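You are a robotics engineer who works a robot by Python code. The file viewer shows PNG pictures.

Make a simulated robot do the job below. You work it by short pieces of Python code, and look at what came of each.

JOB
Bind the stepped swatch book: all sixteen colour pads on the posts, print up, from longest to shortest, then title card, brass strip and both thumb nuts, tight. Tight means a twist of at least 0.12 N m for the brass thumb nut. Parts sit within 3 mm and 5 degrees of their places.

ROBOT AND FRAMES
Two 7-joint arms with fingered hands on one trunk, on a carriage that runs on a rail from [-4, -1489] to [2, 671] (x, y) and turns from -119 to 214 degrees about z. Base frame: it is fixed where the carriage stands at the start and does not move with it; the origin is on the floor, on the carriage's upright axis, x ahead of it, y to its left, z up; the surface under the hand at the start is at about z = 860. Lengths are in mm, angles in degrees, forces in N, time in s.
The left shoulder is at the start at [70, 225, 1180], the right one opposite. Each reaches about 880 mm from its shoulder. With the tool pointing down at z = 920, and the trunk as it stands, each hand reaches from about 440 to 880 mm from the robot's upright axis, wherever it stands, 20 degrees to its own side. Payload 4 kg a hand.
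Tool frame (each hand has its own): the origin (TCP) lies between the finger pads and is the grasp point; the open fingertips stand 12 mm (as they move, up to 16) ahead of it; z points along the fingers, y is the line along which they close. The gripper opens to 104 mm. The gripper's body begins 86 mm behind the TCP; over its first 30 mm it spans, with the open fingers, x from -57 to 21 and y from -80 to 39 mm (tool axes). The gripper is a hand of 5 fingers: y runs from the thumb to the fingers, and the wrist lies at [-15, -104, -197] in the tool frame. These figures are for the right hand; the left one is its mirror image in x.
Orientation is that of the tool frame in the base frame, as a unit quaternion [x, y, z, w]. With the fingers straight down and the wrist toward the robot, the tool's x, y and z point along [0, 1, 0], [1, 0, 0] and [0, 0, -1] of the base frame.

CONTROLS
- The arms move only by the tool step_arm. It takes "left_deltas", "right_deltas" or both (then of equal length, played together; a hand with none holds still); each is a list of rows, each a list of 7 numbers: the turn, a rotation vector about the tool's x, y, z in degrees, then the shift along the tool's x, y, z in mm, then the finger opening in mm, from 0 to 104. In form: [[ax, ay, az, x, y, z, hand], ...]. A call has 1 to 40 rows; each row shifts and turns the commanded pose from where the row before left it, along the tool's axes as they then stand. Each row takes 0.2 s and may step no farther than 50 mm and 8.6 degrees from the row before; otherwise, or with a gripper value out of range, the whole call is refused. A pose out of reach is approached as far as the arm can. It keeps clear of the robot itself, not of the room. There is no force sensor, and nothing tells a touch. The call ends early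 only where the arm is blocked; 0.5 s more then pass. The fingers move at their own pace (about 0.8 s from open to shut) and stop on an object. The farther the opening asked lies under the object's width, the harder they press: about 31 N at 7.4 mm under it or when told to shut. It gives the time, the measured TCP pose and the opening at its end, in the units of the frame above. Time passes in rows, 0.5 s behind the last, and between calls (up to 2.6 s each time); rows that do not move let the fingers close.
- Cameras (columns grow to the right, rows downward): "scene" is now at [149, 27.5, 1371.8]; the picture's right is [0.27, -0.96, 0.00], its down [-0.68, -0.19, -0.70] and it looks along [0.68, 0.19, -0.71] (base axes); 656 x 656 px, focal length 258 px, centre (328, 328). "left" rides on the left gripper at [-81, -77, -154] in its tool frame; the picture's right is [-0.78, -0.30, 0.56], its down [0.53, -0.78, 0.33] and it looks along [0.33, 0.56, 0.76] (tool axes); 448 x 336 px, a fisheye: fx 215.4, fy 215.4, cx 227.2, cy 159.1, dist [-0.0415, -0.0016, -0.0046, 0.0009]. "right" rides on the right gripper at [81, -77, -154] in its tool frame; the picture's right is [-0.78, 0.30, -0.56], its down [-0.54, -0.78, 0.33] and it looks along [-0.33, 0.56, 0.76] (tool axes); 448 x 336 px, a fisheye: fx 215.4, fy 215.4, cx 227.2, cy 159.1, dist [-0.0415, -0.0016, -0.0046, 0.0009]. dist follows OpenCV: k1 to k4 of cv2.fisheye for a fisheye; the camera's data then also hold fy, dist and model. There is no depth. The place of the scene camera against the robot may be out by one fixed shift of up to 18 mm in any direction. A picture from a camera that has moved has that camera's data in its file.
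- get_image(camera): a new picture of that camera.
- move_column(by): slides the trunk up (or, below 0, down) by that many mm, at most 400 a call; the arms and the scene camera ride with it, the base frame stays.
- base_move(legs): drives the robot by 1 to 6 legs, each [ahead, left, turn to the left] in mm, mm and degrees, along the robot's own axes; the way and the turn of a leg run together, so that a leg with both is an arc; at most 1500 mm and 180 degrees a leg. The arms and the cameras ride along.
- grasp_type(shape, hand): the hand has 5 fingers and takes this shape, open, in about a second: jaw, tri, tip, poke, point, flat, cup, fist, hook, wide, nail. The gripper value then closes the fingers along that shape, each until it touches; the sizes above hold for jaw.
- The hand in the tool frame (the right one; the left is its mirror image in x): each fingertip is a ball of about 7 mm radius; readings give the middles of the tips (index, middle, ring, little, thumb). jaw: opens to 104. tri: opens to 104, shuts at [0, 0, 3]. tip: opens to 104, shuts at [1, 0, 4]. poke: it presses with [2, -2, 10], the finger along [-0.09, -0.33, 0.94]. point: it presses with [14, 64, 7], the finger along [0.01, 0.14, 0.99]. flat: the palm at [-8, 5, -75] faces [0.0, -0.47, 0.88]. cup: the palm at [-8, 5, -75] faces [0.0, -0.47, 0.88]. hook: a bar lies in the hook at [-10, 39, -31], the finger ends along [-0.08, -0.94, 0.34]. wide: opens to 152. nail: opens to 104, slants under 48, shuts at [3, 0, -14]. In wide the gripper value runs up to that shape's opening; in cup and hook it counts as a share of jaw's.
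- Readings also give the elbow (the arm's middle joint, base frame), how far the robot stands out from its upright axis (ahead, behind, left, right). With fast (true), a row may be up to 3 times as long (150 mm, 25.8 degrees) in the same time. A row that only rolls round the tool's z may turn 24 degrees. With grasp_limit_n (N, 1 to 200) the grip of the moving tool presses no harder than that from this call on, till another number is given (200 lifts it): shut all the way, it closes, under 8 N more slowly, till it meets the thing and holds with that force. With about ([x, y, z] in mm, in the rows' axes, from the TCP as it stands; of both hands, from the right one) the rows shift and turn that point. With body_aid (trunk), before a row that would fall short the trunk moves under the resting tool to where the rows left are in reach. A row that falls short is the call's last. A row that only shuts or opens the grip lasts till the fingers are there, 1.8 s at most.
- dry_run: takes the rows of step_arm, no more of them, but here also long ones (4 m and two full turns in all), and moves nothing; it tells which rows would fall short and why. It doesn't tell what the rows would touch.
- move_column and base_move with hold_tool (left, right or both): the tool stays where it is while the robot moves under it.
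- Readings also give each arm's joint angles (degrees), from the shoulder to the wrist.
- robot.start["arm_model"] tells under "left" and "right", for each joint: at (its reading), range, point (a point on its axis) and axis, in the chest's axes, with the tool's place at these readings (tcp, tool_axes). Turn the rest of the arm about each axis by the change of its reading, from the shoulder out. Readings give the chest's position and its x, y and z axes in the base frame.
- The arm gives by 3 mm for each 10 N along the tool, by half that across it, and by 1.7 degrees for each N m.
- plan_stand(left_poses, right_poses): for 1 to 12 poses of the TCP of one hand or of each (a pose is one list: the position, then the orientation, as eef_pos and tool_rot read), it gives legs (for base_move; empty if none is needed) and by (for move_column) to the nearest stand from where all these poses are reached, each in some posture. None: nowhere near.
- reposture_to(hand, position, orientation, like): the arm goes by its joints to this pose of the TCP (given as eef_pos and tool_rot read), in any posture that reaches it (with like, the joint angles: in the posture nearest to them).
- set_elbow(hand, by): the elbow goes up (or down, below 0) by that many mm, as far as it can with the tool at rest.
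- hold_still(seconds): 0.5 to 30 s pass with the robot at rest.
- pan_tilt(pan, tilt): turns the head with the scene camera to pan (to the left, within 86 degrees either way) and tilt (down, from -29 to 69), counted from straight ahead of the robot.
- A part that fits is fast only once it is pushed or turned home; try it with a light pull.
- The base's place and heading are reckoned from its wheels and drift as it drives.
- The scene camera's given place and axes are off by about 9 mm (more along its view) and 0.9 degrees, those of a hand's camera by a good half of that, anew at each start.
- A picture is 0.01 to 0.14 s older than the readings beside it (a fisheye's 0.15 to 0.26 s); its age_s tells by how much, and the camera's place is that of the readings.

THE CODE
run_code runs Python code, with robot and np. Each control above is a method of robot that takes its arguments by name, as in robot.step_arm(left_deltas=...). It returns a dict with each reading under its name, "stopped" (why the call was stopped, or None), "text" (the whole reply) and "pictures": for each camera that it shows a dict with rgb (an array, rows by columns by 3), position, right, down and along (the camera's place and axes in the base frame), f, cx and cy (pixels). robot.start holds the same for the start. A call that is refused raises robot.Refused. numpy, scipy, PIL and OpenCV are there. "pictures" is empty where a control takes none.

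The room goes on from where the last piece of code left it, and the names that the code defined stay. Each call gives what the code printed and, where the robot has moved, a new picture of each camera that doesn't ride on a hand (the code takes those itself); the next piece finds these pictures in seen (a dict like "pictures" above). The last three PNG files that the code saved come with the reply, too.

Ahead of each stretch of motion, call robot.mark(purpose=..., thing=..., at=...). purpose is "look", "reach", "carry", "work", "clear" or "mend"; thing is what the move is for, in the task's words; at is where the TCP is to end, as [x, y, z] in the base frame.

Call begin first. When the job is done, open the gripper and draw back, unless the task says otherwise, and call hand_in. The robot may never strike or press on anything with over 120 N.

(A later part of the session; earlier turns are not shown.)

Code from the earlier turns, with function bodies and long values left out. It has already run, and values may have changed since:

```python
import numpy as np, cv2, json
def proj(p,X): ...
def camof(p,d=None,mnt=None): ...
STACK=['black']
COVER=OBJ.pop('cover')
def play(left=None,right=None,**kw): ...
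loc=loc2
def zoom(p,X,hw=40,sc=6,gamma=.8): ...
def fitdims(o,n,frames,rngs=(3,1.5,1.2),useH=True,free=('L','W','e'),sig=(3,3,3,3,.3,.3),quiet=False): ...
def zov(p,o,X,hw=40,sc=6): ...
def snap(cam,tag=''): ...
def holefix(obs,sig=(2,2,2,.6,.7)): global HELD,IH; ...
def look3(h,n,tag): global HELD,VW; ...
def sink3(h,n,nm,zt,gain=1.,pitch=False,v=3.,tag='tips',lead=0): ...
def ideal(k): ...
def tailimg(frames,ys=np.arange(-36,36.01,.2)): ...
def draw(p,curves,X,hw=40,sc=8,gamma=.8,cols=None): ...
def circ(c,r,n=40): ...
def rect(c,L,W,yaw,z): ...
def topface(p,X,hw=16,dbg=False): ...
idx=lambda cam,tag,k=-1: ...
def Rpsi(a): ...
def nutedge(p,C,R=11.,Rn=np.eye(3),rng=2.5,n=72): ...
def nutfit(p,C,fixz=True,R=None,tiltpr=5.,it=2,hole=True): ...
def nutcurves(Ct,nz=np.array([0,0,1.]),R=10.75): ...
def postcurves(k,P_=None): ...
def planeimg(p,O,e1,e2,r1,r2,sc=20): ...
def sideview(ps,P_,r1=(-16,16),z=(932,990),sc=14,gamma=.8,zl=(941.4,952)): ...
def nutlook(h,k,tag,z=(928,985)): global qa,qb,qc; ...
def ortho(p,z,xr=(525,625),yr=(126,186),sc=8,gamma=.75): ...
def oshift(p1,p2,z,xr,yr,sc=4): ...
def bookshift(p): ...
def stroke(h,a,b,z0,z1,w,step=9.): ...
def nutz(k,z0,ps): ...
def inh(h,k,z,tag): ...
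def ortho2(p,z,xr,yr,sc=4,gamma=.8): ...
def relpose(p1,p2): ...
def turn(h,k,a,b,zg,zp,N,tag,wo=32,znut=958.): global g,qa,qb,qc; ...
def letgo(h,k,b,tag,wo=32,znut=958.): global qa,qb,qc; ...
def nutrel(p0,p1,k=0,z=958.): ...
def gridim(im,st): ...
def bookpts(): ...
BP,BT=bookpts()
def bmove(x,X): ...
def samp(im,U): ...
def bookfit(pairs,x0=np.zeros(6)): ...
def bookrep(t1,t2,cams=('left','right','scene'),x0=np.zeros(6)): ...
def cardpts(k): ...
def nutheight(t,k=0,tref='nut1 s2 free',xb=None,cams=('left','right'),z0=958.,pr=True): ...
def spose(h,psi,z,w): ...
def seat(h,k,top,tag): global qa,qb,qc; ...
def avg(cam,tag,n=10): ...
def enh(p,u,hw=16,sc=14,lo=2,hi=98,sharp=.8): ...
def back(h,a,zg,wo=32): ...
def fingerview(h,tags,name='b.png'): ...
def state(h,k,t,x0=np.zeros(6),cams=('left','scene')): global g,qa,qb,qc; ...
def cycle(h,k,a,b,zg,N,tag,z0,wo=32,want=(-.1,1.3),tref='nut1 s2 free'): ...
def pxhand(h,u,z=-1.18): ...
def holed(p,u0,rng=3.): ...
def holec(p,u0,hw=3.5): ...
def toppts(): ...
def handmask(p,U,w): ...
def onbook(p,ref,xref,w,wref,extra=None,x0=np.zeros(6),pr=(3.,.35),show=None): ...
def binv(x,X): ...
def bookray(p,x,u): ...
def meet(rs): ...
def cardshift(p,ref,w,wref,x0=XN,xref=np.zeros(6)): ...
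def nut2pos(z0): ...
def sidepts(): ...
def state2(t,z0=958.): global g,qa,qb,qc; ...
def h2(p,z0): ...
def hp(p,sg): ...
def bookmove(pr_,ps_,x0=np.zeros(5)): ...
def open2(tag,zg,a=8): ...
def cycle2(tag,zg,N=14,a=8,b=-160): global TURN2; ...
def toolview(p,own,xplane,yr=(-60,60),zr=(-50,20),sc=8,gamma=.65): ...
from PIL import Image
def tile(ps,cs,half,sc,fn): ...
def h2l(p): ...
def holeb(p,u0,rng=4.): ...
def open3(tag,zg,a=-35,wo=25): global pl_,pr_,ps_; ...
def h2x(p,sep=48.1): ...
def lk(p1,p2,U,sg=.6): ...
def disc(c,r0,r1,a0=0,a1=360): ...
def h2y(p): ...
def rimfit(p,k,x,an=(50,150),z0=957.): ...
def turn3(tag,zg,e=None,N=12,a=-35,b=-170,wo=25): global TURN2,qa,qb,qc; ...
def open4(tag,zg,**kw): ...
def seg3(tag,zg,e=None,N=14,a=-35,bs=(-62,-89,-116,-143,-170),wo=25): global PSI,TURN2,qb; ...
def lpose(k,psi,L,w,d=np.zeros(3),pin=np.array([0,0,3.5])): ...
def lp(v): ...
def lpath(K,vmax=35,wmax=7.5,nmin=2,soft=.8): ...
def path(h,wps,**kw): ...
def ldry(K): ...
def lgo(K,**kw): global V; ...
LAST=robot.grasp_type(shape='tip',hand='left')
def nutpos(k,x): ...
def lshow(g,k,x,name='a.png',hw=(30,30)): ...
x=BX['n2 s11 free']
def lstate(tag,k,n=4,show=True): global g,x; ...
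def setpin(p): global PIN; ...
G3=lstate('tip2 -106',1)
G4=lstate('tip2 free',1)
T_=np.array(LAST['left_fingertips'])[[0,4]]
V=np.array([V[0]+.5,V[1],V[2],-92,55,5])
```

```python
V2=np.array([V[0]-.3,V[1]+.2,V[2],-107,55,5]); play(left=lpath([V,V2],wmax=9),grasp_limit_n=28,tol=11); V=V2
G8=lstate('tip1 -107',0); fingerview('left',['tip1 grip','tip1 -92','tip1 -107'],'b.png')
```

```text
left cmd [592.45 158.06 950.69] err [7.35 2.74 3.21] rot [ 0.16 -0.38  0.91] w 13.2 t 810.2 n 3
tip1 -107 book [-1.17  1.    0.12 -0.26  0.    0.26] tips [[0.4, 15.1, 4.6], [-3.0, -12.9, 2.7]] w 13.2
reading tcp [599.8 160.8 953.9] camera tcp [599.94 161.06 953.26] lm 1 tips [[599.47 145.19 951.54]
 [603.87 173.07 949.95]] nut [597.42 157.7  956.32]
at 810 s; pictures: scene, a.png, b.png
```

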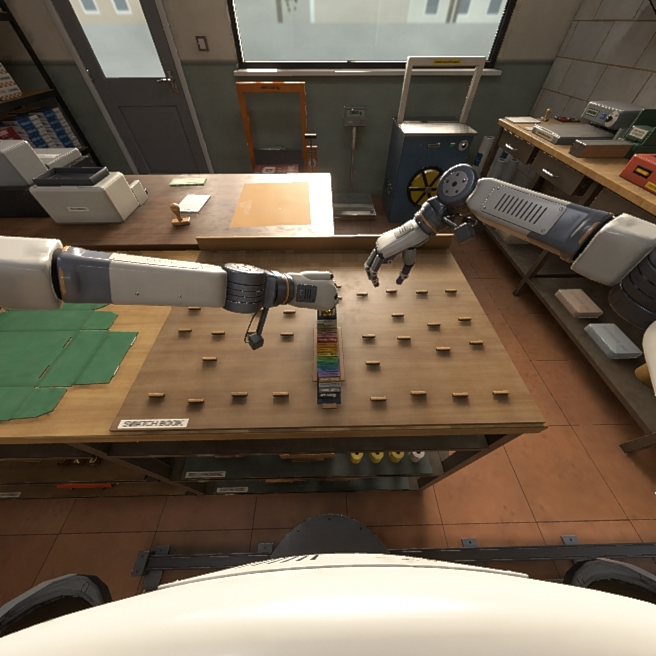

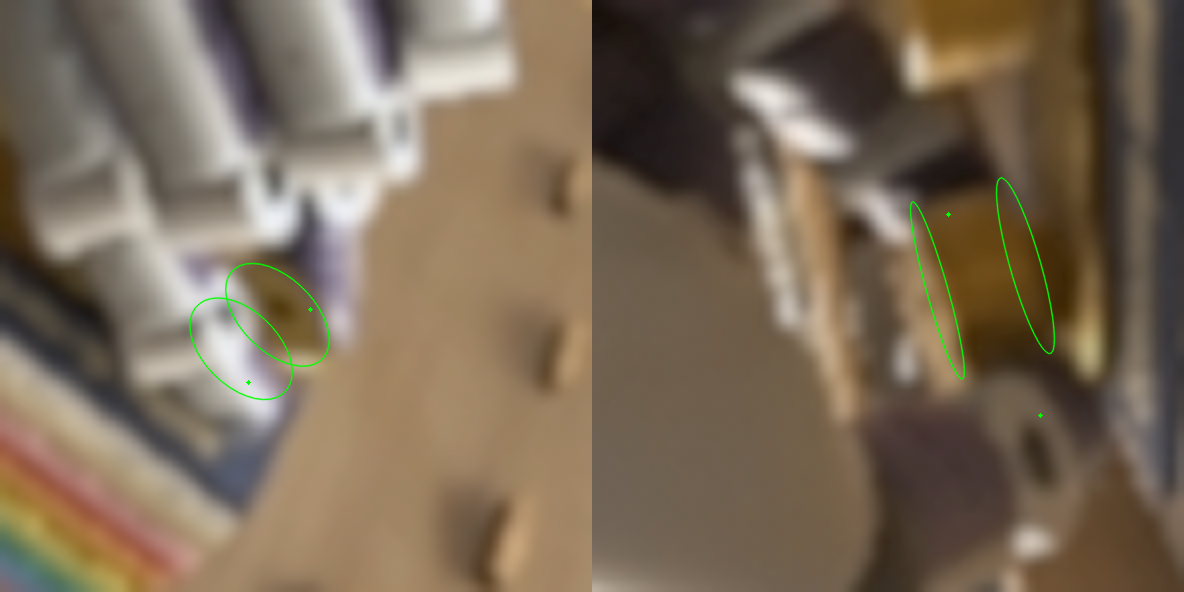

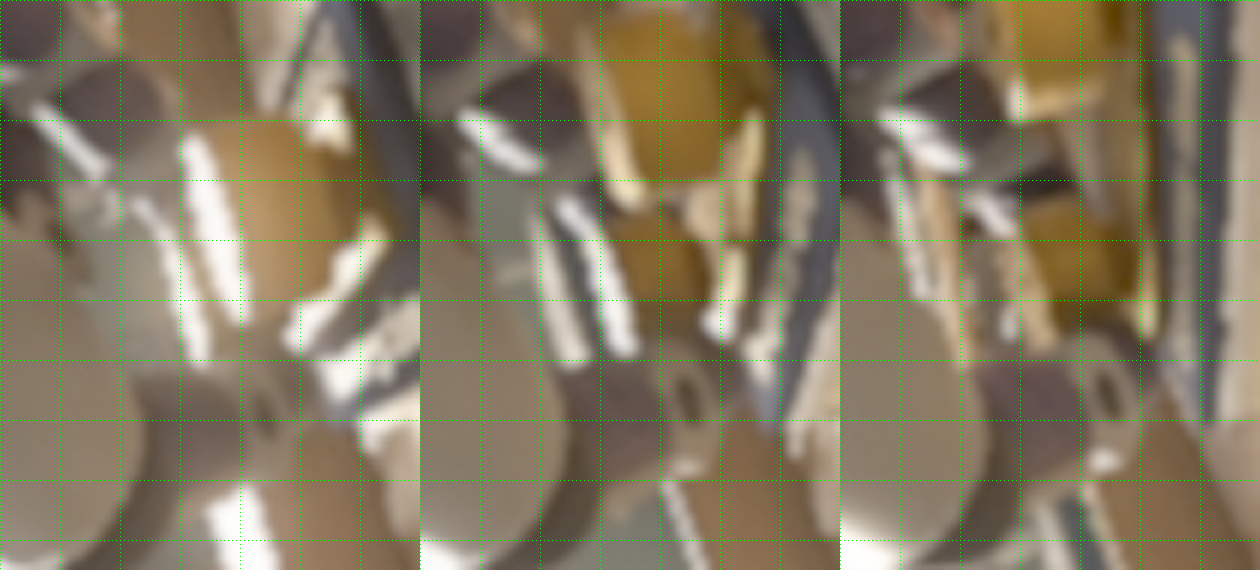

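```python
robot.mark(purpose="clear",thing="first brass thumb nut",at=[540,300,1030])
V[5]=40; play(left=[lp(V)]*2,tol=9)
K=[[590,160,985,-102,50,46],[565,230,1022,-85,30,60],[540,300,1030,-60,10,70]]
print(ldry([V]+K)[1][:60])
lgo(K)
GF=[avg(c,'final',10) for c in('right','left','scene')]
for p in GF: p['rgb']=p['avg'].round().astype(np.uint8); loc(p,pr=(1.,.2),quiet=True)
x=bookmove(GF[0],GF[2]); print('book',x,'nut heights',rimfit(GF[0],0,x,(40,100),957),rimfit(GF[0],1,x,(40,100),957))
Image.fromarray(zoom(GF[0],(500,157,915),95,7,.8)[0]).save('a.png')
Image.fromarray(np.hstack([zoom(GF[1],(500,157,915),110,4,.8)[0],zoom(GF[2],(480,157,915),55,8,.8)[0]])).save('b.png')
```

```text
left cmd [592.45 158.06 950.69] err [2.15 0.44 2.21] rot [ 0.04 -0.16  0.44] w 39.0 t 811.9 n 2
every row is in reach
left fingertips at the last pose, as n
left cmd [ 540.3   298.33 1033.25] err [1.6  0.47 3.65] rot [-0.01  0.12  0.39] w 72.9 t 816.4 n 12
book [-0.98  0.9  -0.15  0.02  0.    0.27] nut heights (np.float64(956.38), np.float64(0.21)) (np.float64(956.46), np.float64(0.42))
at 816 s; pictures: scene, a.png, b.png
```

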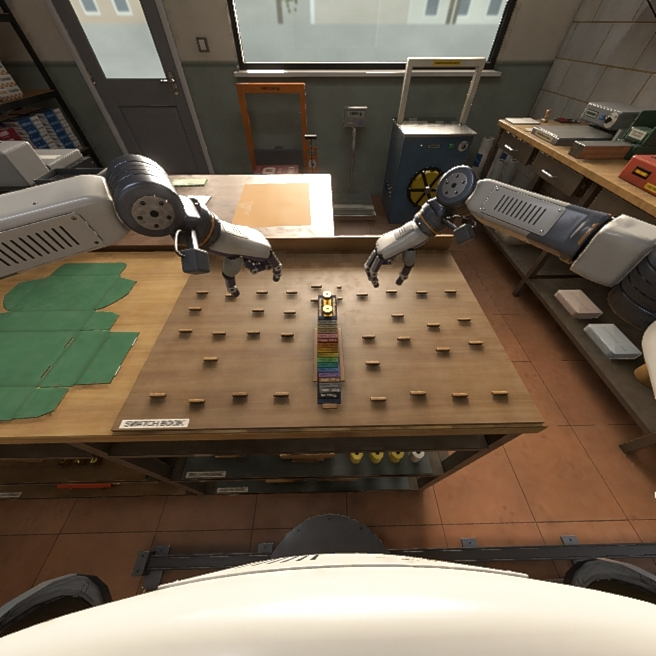

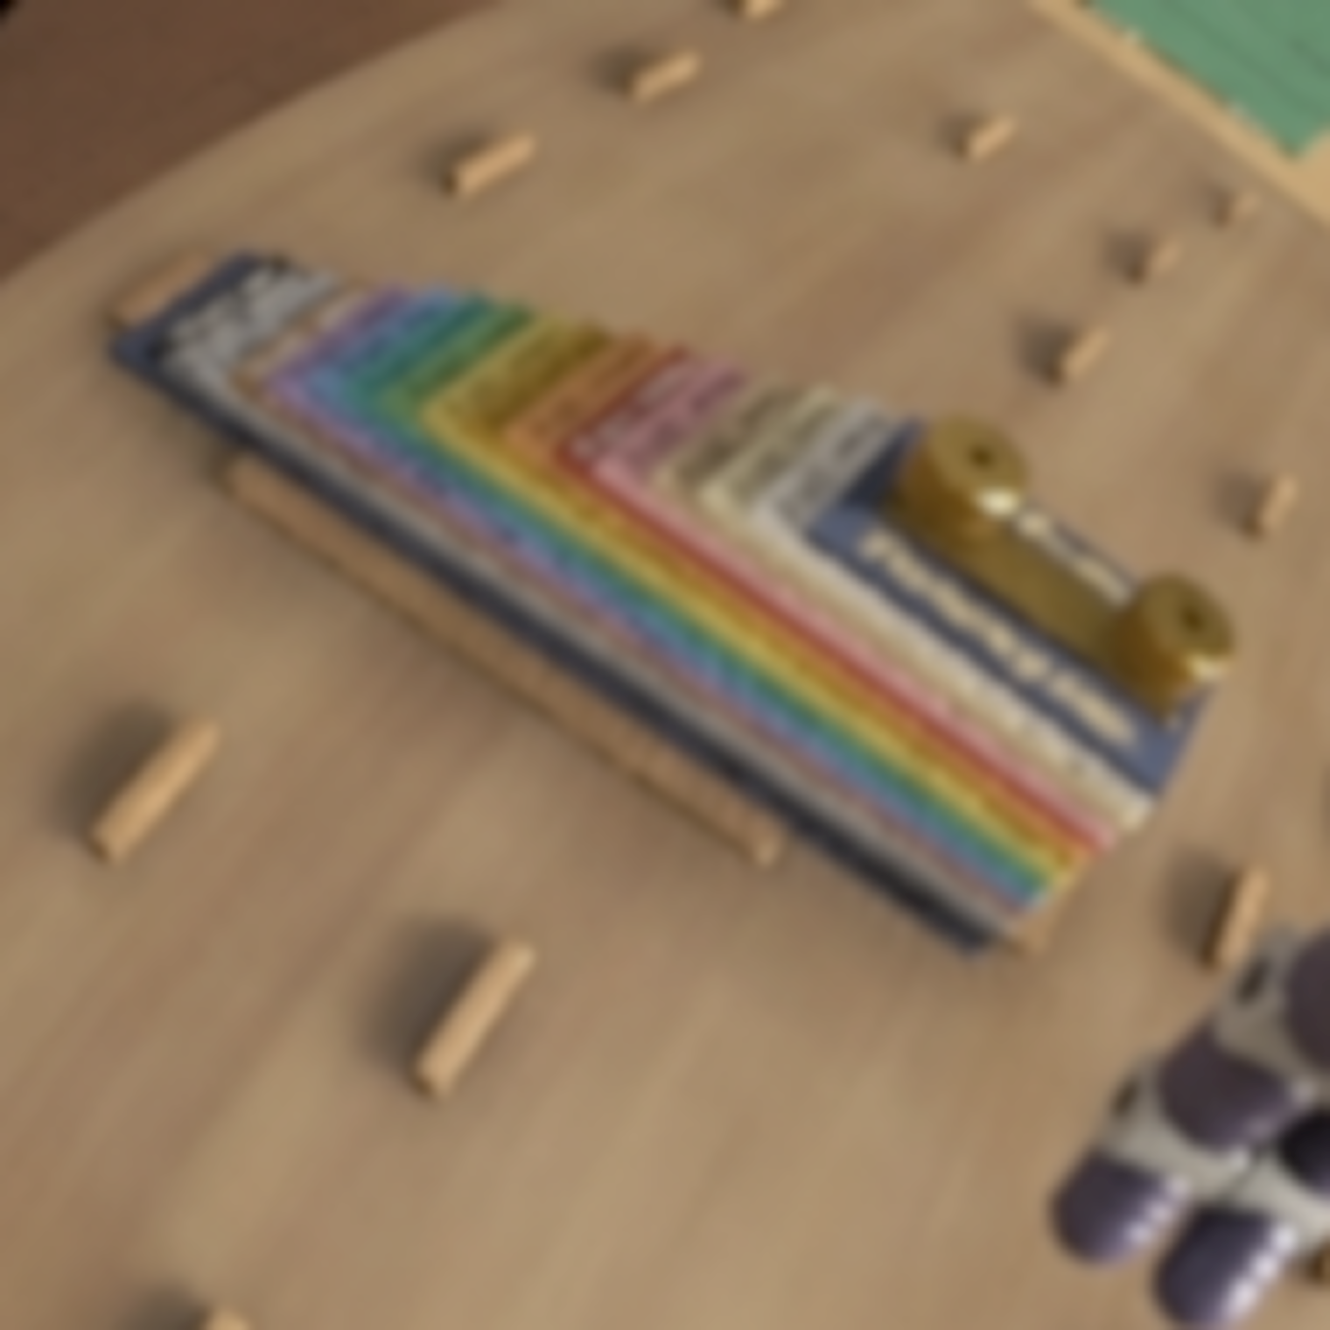

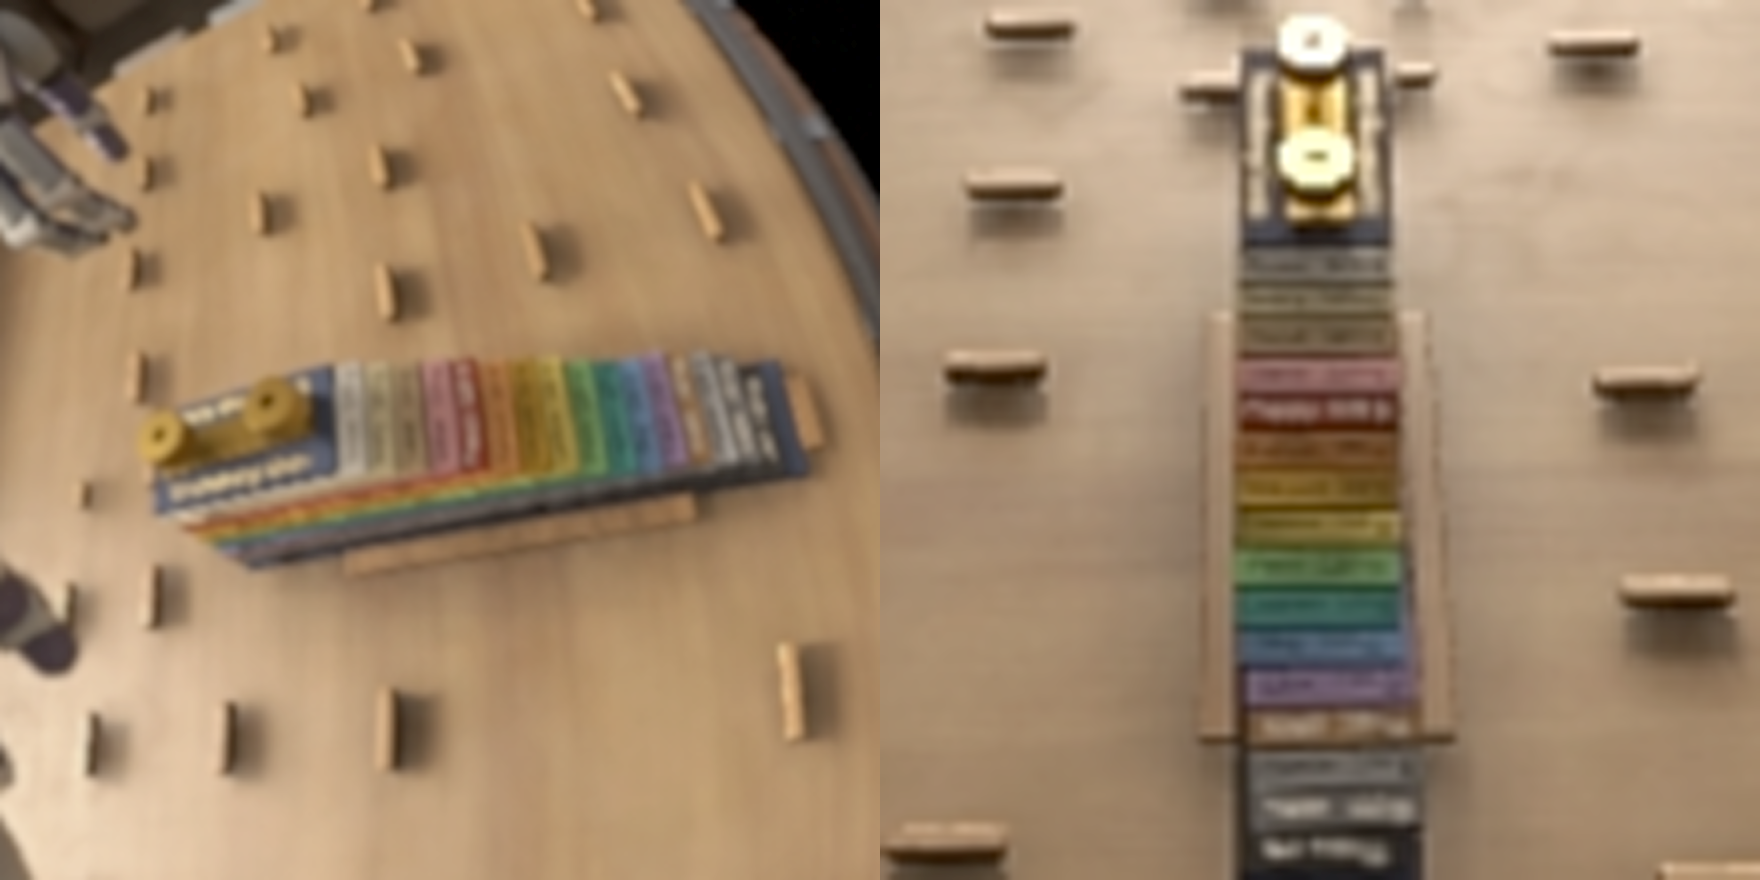

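```python
tp=BP[BT==0]; zs=np.unique(tp[:,2].round(1)); ends=[(tp[abs(tp[:,2]-z)<.1,0].min(),z) for z in zs]; print(ends)
xs=np.arange(335,615,.2); ys=np.arange(192,122,-.2); Z=np.full(xs.shape,867.)
for x0_,z in ends: Z[xs>=x0_-2.]=z
Xw=np.stack([np.tile(xs,(len(ys),1)),np.tile(ys[:,None],(1,len(xs))),np.tile(Z,(len(ys),1))],-1)
ims=[]
for p in(GF[2],GF[0],GF[1]):
    U=proj(camof(p),Xw.reshape(-1,3)).reshape(len(ys),len(xs),2).astype(np.float32)
    im=(255*(np.clip(cv2.remap(p['avg'].astype(np.float32),U[...,0],U[...,1],cv2.INTER_CUBIC),0,255)/255)**.75).astype(np.uint8)
    for y in(157.5-23,157.5+23): im[int((192-y)*5),::6]=(0,255,0)
    ims.append(im)
Image.fromarray(np.vstack(ims)).save('a.png'); print(COVER,STACK if len(str(STACK))<1500 else '')
```

```text
[(np.float64(359.65477620117383), np.float64(871.0)), (np.float64(371.6377270874014), np.float64(875.0)), (np.float64(381.10324316490005), np.float64(879.0)), (np.float64(390.5687592423987), np.float64(883.0)), (np.float64(400.03427531989735), np.float64(887.0)), (np.float64(409.499791397396), np.float64(891.0)), (np.float64(418.9653074748946), np.float64(895.0)), (np.float64(428.43082355239324), np.float64(899.0)), (np.float64(437.8963396298919), np.float64(903.0)), (np.float64(447.36185570739053), np.float64(907.0)), (np.float64(456.8273717848892), np.float64(911.0)), (np.float64(466.29288786238783), np.float64(915.0)), (np.float64(475.7584039398865), np.float64(919.0)), (np.float64(485.2239200173851), np.float64(923.0)), (np.float64(494.6894360948838), np.float64(927.0)), (np.float64(504.15495217238237), np.float64(931.0)), (np.float64(513.620468249881), np.float64(935.0)), (np.float64(529.6341142125932), np.float64(938.4)), (np.float64(540.6760152478028), np.float64(941.4))]
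{'p': array([599.24, 156.45, 870.75,  -0.35,   0.  ,   0.  ]), 'L': np.float64(251.53214928035302), 'W': np.float64(49.99762284400289), 'e': np.float64(16.074633173509355), 't': np.float64(2.1931948784828217)} ['black', 'grey', 'lgrey', 'tan', 'purple', 'blue', 'teal', 'green', 'yellow', 'gold', 'orange', 'red', 'pink', 'sand', 'cream', 'white', 'title']
at 816 s; pictures: a.png
```

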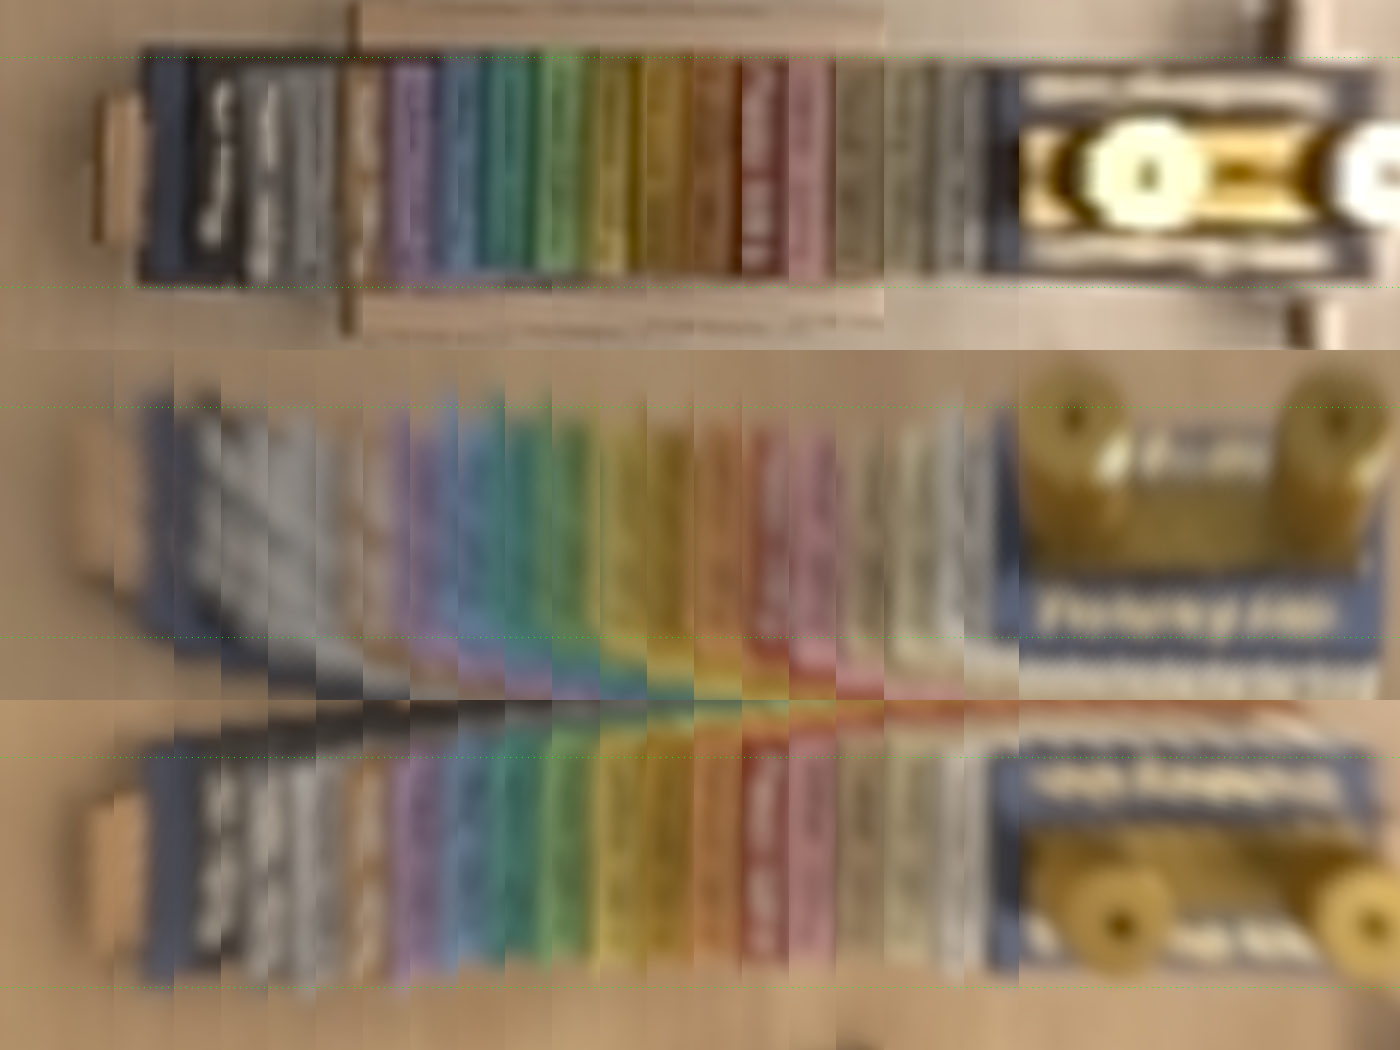

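Request:
hand_in()

```text
Handed in.
```

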